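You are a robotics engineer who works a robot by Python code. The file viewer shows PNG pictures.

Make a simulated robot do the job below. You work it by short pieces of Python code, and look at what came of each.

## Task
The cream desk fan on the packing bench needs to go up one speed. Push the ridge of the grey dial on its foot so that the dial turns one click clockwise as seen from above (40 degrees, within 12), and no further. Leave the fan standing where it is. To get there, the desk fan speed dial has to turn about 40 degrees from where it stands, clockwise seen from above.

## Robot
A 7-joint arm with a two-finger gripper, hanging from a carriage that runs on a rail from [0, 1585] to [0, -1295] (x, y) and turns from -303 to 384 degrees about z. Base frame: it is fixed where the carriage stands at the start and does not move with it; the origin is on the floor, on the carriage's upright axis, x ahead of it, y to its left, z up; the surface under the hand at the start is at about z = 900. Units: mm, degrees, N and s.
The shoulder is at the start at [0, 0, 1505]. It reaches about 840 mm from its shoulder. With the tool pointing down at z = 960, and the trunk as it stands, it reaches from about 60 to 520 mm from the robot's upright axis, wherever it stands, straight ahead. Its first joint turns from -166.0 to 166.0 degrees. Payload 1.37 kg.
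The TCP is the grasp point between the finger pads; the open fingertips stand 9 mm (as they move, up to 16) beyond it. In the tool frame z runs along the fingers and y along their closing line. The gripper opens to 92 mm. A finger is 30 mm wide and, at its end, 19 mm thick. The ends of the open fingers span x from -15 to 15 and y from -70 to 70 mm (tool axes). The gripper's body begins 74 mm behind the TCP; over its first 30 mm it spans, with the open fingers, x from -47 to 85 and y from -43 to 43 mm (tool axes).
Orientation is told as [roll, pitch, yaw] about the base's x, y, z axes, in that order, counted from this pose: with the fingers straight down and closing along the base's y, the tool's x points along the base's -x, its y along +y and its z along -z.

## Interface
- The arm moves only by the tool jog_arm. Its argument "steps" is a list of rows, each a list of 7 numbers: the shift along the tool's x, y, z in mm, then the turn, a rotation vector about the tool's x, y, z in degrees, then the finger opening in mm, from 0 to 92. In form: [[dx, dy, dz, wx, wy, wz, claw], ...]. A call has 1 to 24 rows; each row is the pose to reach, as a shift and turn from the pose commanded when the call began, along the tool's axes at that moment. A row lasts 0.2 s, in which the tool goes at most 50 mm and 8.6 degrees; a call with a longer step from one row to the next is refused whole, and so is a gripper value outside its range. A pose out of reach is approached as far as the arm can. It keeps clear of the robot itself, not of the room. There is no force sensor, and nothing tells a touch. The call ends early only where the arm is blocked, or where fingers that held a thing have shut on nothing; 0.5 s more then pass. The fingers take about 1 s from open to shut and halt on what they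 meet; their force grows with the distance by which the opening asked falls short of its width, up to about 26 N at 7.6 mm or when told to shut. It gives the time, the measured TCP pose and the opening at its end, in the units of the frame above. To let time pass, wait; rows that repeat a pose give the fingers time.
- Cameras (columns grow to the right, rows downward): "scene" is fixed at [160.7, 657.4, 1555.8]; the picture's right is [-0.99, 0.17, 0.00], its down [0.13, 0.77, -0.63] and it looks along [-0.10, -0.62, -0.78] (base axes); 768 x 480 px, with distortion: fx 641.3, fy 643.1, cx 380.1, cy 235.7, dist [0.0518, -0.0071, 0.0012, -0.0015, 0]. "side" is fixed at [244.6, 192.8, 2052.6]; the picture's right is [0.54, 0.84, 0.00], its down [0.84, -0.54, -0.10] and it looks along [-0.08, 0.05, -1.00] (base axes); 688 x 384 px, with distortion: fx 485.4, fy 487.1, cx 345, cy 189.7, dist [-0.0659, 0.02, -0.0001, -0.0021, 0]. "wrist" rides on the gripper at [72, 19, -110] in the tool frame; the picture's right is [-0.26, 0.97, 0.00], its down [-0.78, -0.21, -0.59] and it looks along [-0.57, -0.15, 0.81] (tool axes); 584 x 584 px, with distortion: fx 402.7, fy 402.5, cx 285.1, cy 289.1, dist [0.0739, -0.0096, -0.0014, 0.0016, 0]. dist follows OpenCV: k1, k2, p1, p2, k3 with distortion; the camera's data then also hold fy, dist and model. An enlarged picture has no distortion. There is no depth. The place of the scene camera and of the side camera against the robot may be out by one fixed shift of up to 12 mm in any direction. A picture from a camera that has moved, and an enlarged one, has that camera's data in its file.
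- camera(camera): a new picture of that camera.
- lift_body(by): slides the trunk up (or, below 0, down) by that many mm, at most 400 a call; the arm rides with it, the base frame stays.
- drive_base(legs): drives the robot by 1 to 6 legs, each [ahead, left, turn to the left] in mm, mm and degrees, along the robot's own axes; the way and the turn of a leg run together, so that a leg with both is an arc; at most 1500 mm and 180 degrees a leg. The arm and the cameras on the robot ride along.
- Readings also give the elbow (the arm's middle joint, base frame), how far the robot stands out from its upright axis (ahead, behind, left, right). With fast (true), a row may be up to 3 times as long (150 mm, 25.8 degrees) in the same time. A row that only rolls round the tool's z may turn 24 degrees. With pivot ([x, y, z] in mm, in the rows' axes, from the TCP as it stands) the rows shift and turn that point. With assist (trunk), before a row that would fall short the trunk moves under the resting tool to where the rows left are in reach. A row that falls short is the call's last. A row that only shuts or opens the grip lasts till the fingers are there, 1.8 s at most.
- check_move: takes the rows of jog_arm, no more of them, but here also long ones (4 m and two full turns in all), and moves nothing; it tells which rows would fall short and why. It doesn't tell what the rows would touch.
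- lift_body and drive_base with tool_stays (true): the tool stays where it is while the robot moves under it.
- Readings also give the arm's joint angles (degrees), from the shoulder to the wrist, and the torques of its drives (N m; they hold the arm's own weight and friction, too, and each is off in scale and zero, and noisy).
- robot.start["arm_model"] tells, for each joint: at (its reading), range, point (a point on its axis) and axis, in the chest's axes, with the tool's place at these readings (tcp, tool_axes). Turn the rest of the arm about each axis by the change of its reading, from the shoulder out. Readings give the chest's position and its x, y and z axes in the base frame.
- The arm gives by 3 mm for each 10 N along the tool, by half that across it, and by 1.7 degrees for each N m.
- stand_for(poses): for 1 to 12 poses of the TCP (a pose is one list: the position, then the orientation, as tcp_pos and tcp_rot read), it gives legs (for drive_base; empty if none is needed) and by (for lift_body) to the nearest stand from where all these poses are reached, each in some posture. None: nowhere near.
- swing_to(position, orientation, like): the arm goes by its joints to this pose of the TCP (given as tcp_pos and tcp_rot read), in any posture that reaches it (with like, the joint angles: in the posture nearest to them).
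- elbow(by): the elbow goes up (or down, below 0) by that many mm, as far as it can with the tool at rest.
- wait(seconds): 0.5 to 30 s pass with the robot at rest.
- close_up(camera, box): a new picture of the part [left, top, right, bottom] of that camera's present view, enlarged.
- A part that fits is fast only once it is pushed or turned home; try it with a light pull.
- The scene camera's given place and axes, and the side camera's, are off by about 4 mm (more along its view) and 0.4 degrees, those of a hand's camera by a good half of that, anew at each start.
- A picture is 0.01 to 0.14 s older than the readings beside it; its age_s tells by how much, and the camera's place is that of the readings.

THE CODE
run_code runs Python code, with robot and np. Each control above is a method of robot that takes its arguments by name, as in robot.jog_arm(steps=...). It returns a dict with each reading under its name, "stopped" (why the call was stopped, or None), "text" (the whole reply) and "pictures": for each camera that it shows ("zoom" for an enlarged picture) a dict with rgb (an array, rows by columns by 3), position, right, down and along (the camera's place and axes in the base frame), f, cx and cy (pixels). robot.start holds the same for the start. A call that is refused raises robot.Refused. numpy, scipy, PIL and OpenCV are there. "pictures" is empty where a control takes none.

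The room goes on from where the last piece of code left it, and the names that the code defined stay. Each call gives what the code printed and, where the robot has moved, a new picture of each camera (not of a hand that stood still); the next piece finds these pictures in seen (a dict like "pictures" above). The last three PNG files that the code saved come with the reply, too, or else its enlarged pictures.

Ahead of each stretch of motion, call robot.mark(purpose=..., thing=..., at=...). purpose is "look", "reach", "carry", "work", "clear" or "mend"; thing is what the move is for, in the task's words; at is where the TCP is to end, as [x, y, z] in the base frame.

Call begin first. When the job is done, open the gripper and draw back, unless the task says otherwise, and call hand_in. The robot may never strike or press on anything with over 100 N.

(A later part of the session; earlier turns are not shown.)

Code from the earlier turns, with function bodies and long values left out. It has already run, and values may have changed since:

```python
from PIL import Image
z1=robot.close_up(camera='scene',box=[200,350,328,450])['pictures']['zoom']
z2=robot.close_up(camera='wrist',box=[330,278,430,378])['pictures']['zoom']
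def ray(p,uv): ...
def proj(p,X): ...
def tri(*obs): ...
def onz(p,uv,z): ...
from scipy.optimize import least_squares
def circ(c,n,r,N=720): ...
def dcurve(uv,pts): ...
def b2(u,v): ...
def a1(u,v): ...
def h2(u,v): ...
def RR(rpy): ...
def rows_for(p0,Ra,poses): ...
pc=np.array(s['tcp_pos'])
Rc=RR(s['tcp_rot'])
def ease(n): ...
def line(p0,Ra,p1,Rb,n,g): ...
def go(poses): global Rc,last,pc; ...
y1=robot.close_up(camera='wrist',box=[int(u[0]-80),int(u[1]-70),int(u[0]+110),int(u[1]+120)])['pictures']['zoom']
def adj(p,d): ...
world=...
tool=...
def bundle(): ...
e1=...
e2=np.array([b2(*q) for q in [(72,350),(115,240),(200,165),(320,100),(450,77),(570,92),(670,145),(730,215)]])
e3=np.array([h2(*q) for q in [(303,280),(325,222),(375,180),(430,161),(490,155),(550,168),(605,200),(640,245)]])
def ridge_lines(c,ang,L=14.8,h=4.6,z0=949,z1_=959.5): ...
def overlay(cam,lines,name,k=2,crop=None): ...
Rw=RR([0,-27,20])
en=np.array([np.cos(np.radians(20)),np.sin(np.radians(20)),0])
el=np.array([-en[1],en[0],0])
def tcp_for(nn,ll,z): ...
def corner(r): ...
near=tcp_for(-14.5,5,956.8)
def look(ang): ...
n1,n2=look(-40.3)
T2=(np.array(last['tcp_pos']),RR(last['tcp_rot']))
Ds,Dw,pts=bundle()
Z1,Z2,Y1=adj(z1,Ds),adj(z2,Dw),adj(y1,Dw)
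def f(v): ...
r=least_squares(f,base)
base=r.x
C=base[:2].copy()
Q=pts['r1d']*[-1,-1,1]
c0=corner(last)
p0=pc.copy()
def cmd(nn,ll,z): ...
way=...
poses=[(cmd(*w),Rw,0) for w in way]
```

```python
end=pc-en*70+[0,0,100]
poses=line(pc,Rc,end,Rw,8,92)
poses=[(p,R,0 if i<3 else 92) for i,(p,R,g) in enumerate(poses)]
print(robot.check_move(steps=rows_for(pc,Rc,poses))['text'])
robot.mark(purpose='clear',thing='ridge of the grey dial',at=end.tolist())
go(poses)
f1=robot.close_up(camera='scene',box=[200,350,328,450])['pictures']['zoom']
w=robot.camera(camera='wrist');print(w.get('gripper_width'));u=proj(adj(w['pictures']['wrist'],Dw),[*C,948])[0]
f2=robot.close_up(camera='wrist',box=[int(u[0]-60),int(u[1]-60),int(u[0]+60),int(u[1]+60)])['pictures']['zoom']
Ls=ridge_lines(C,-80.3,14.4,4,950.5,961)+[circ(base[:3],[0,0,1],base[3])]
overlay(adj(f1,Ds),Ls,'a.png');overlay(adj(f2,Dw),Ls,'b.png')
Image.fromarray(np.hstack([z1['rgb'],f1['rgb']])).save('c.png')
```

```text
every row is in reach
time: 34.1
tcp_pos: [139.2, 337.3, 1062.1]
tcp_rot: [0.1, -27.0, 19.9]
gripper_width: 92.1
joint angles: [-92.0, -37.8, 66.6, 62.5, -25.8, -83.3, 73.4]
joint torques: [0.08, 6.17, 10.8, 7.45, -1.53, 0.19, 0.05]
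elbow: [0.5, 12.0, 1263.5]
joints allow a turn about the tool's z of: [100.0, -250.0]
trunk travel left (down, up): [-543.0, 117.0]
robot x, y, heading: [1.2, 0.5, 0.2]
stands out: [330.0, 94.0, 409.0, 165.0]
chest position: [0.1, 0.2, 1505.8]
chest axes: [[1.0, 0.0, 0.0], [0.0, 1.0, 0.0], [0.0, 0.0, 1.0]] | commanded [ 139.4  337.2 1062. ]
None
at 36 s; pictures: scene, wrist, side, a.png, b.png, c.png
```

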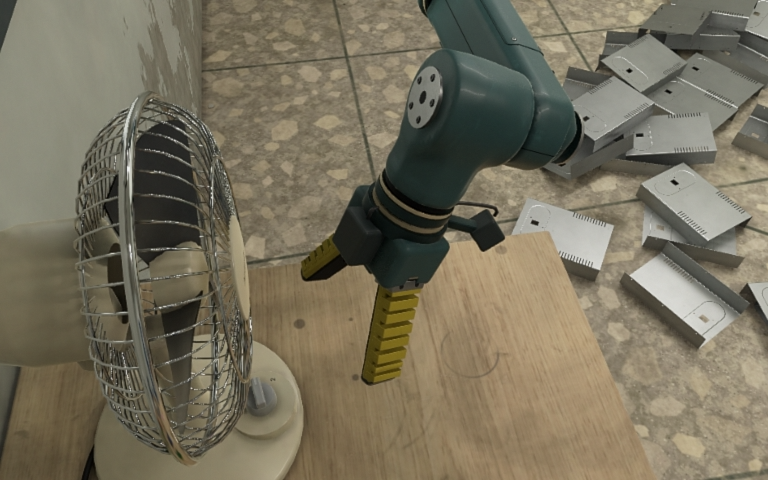

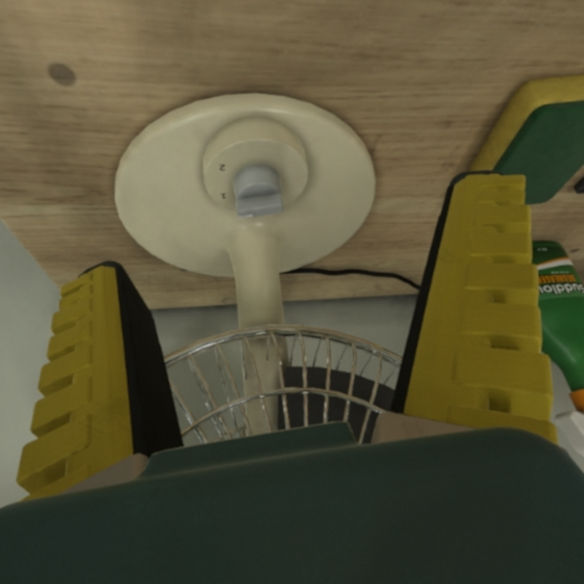

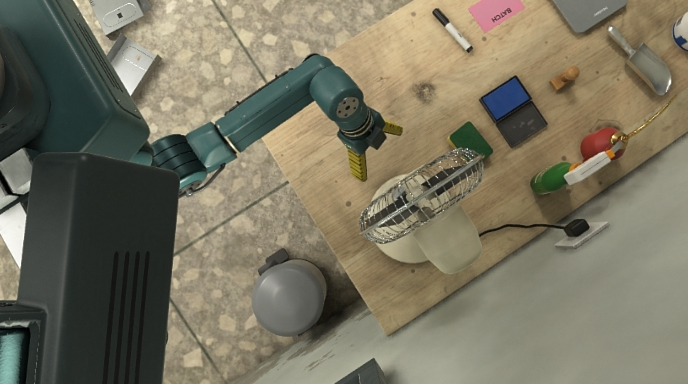

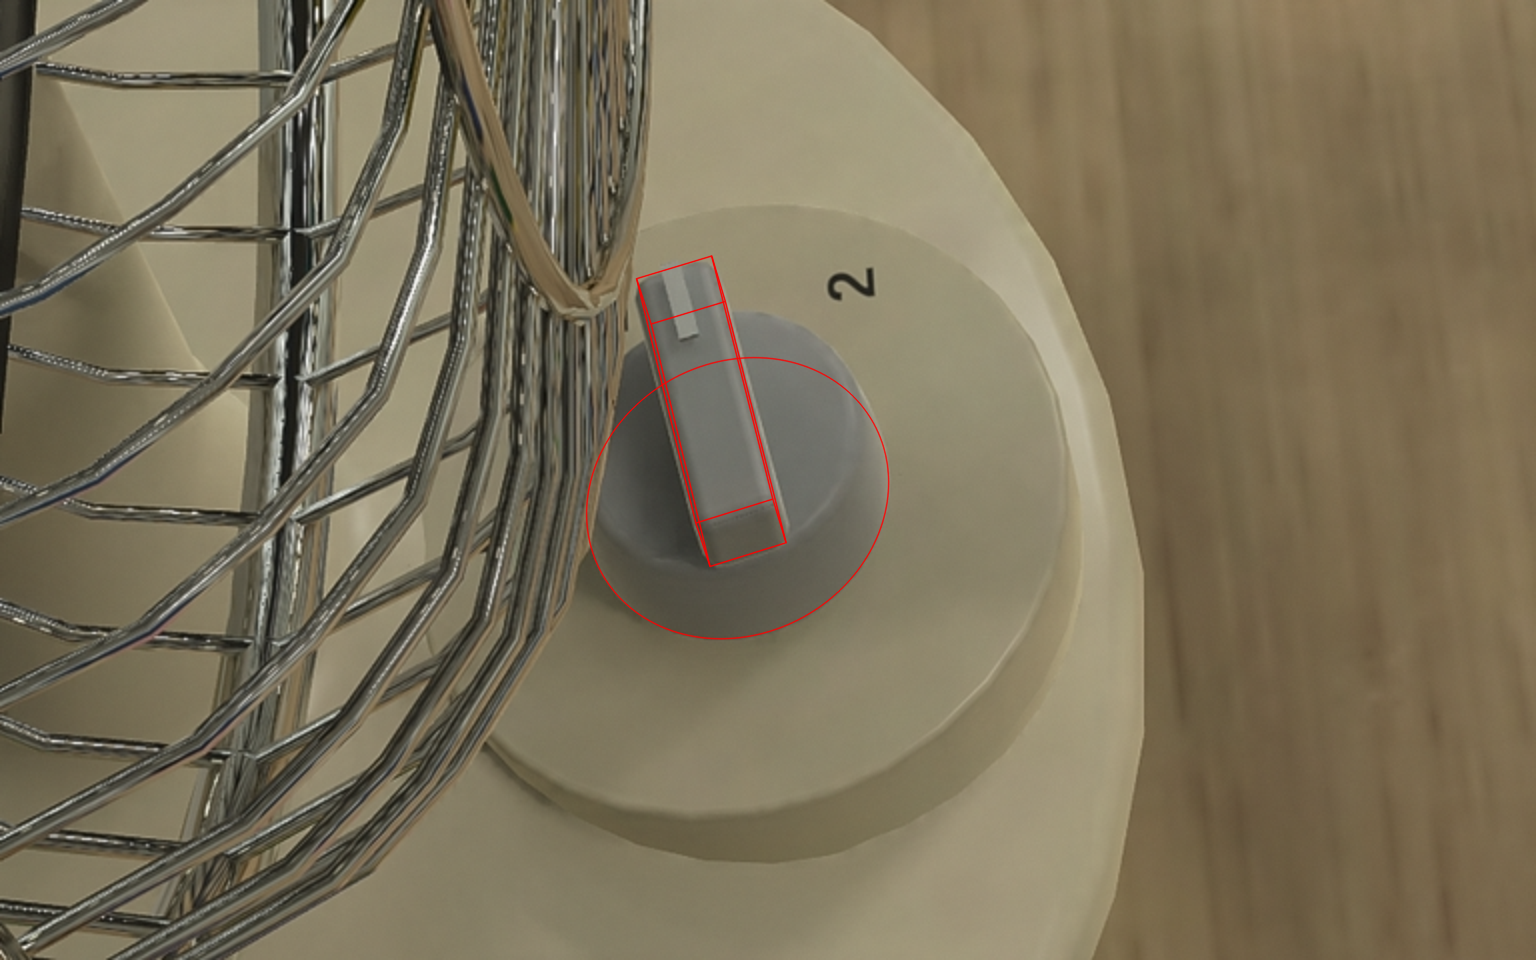

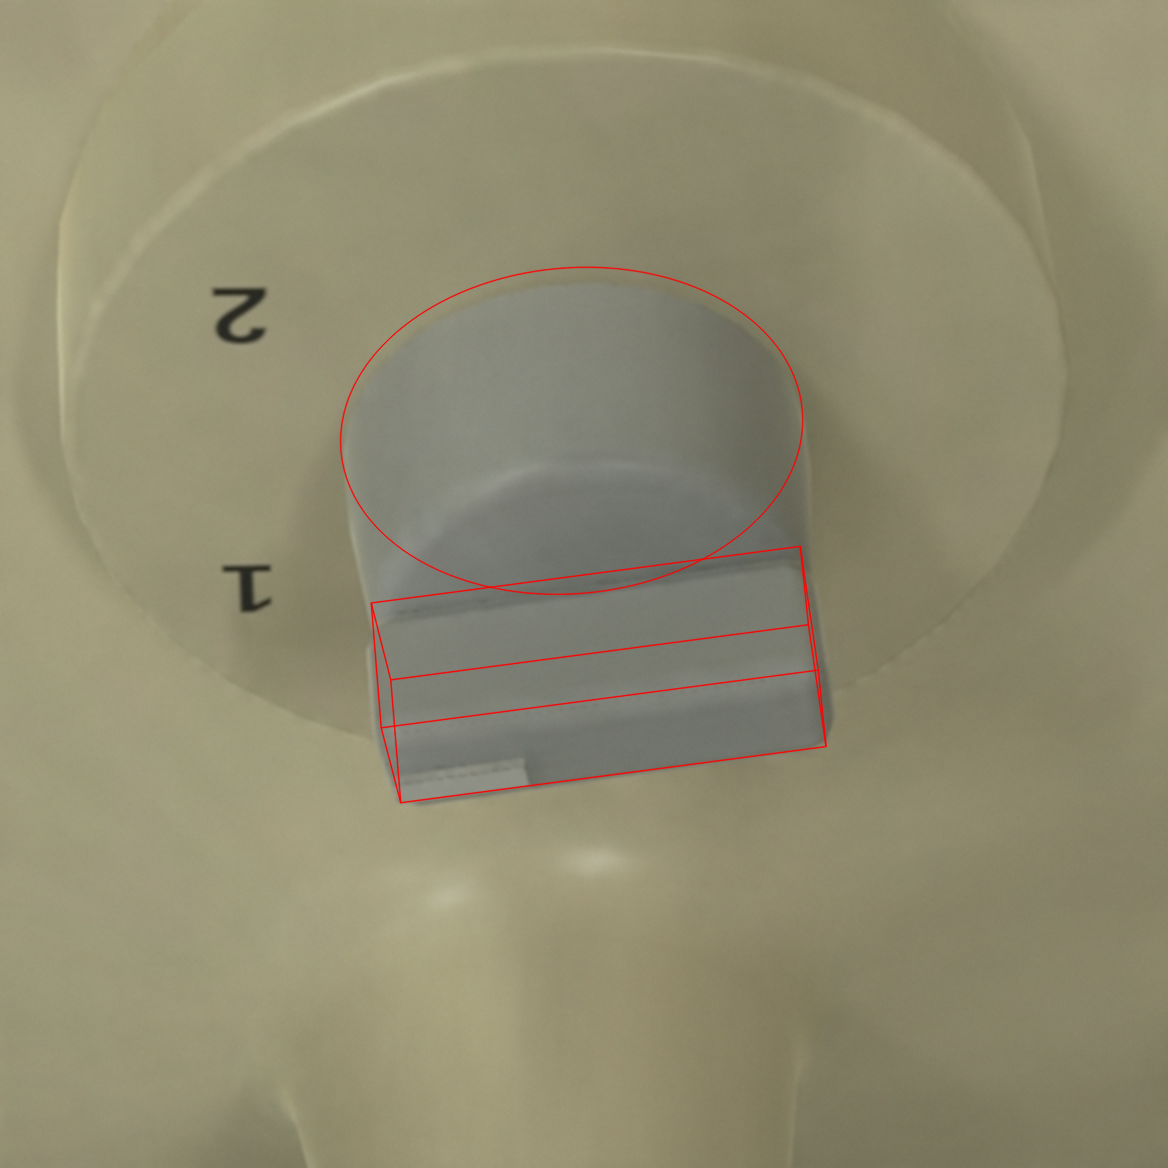

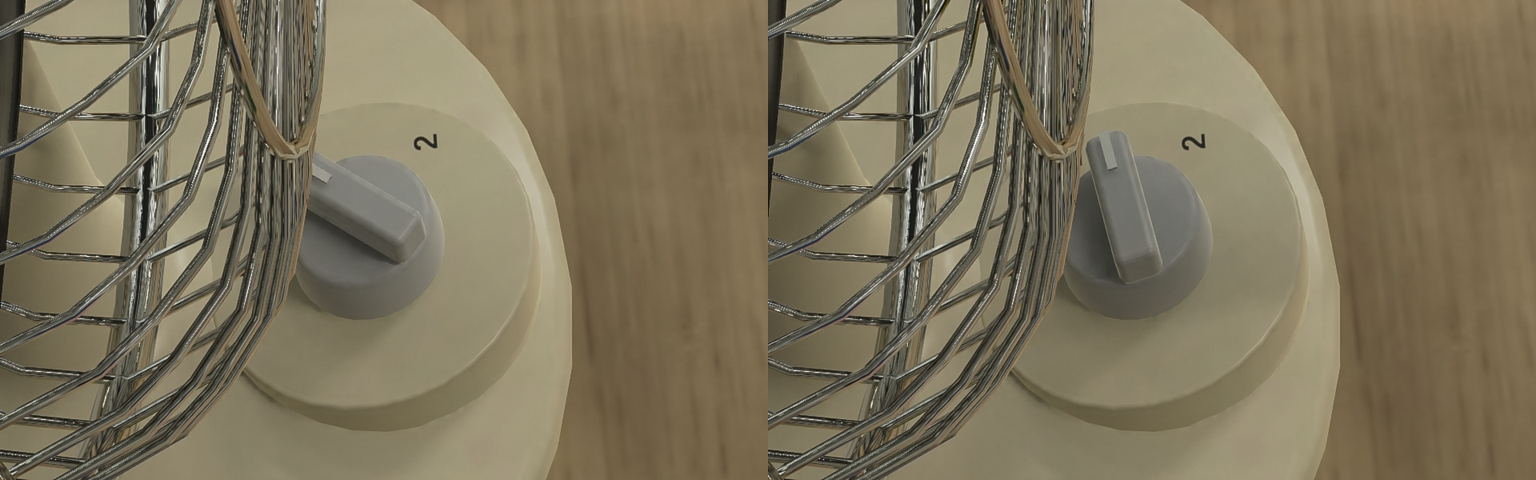

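Request:
hand_in()

```text
Handed in.
```

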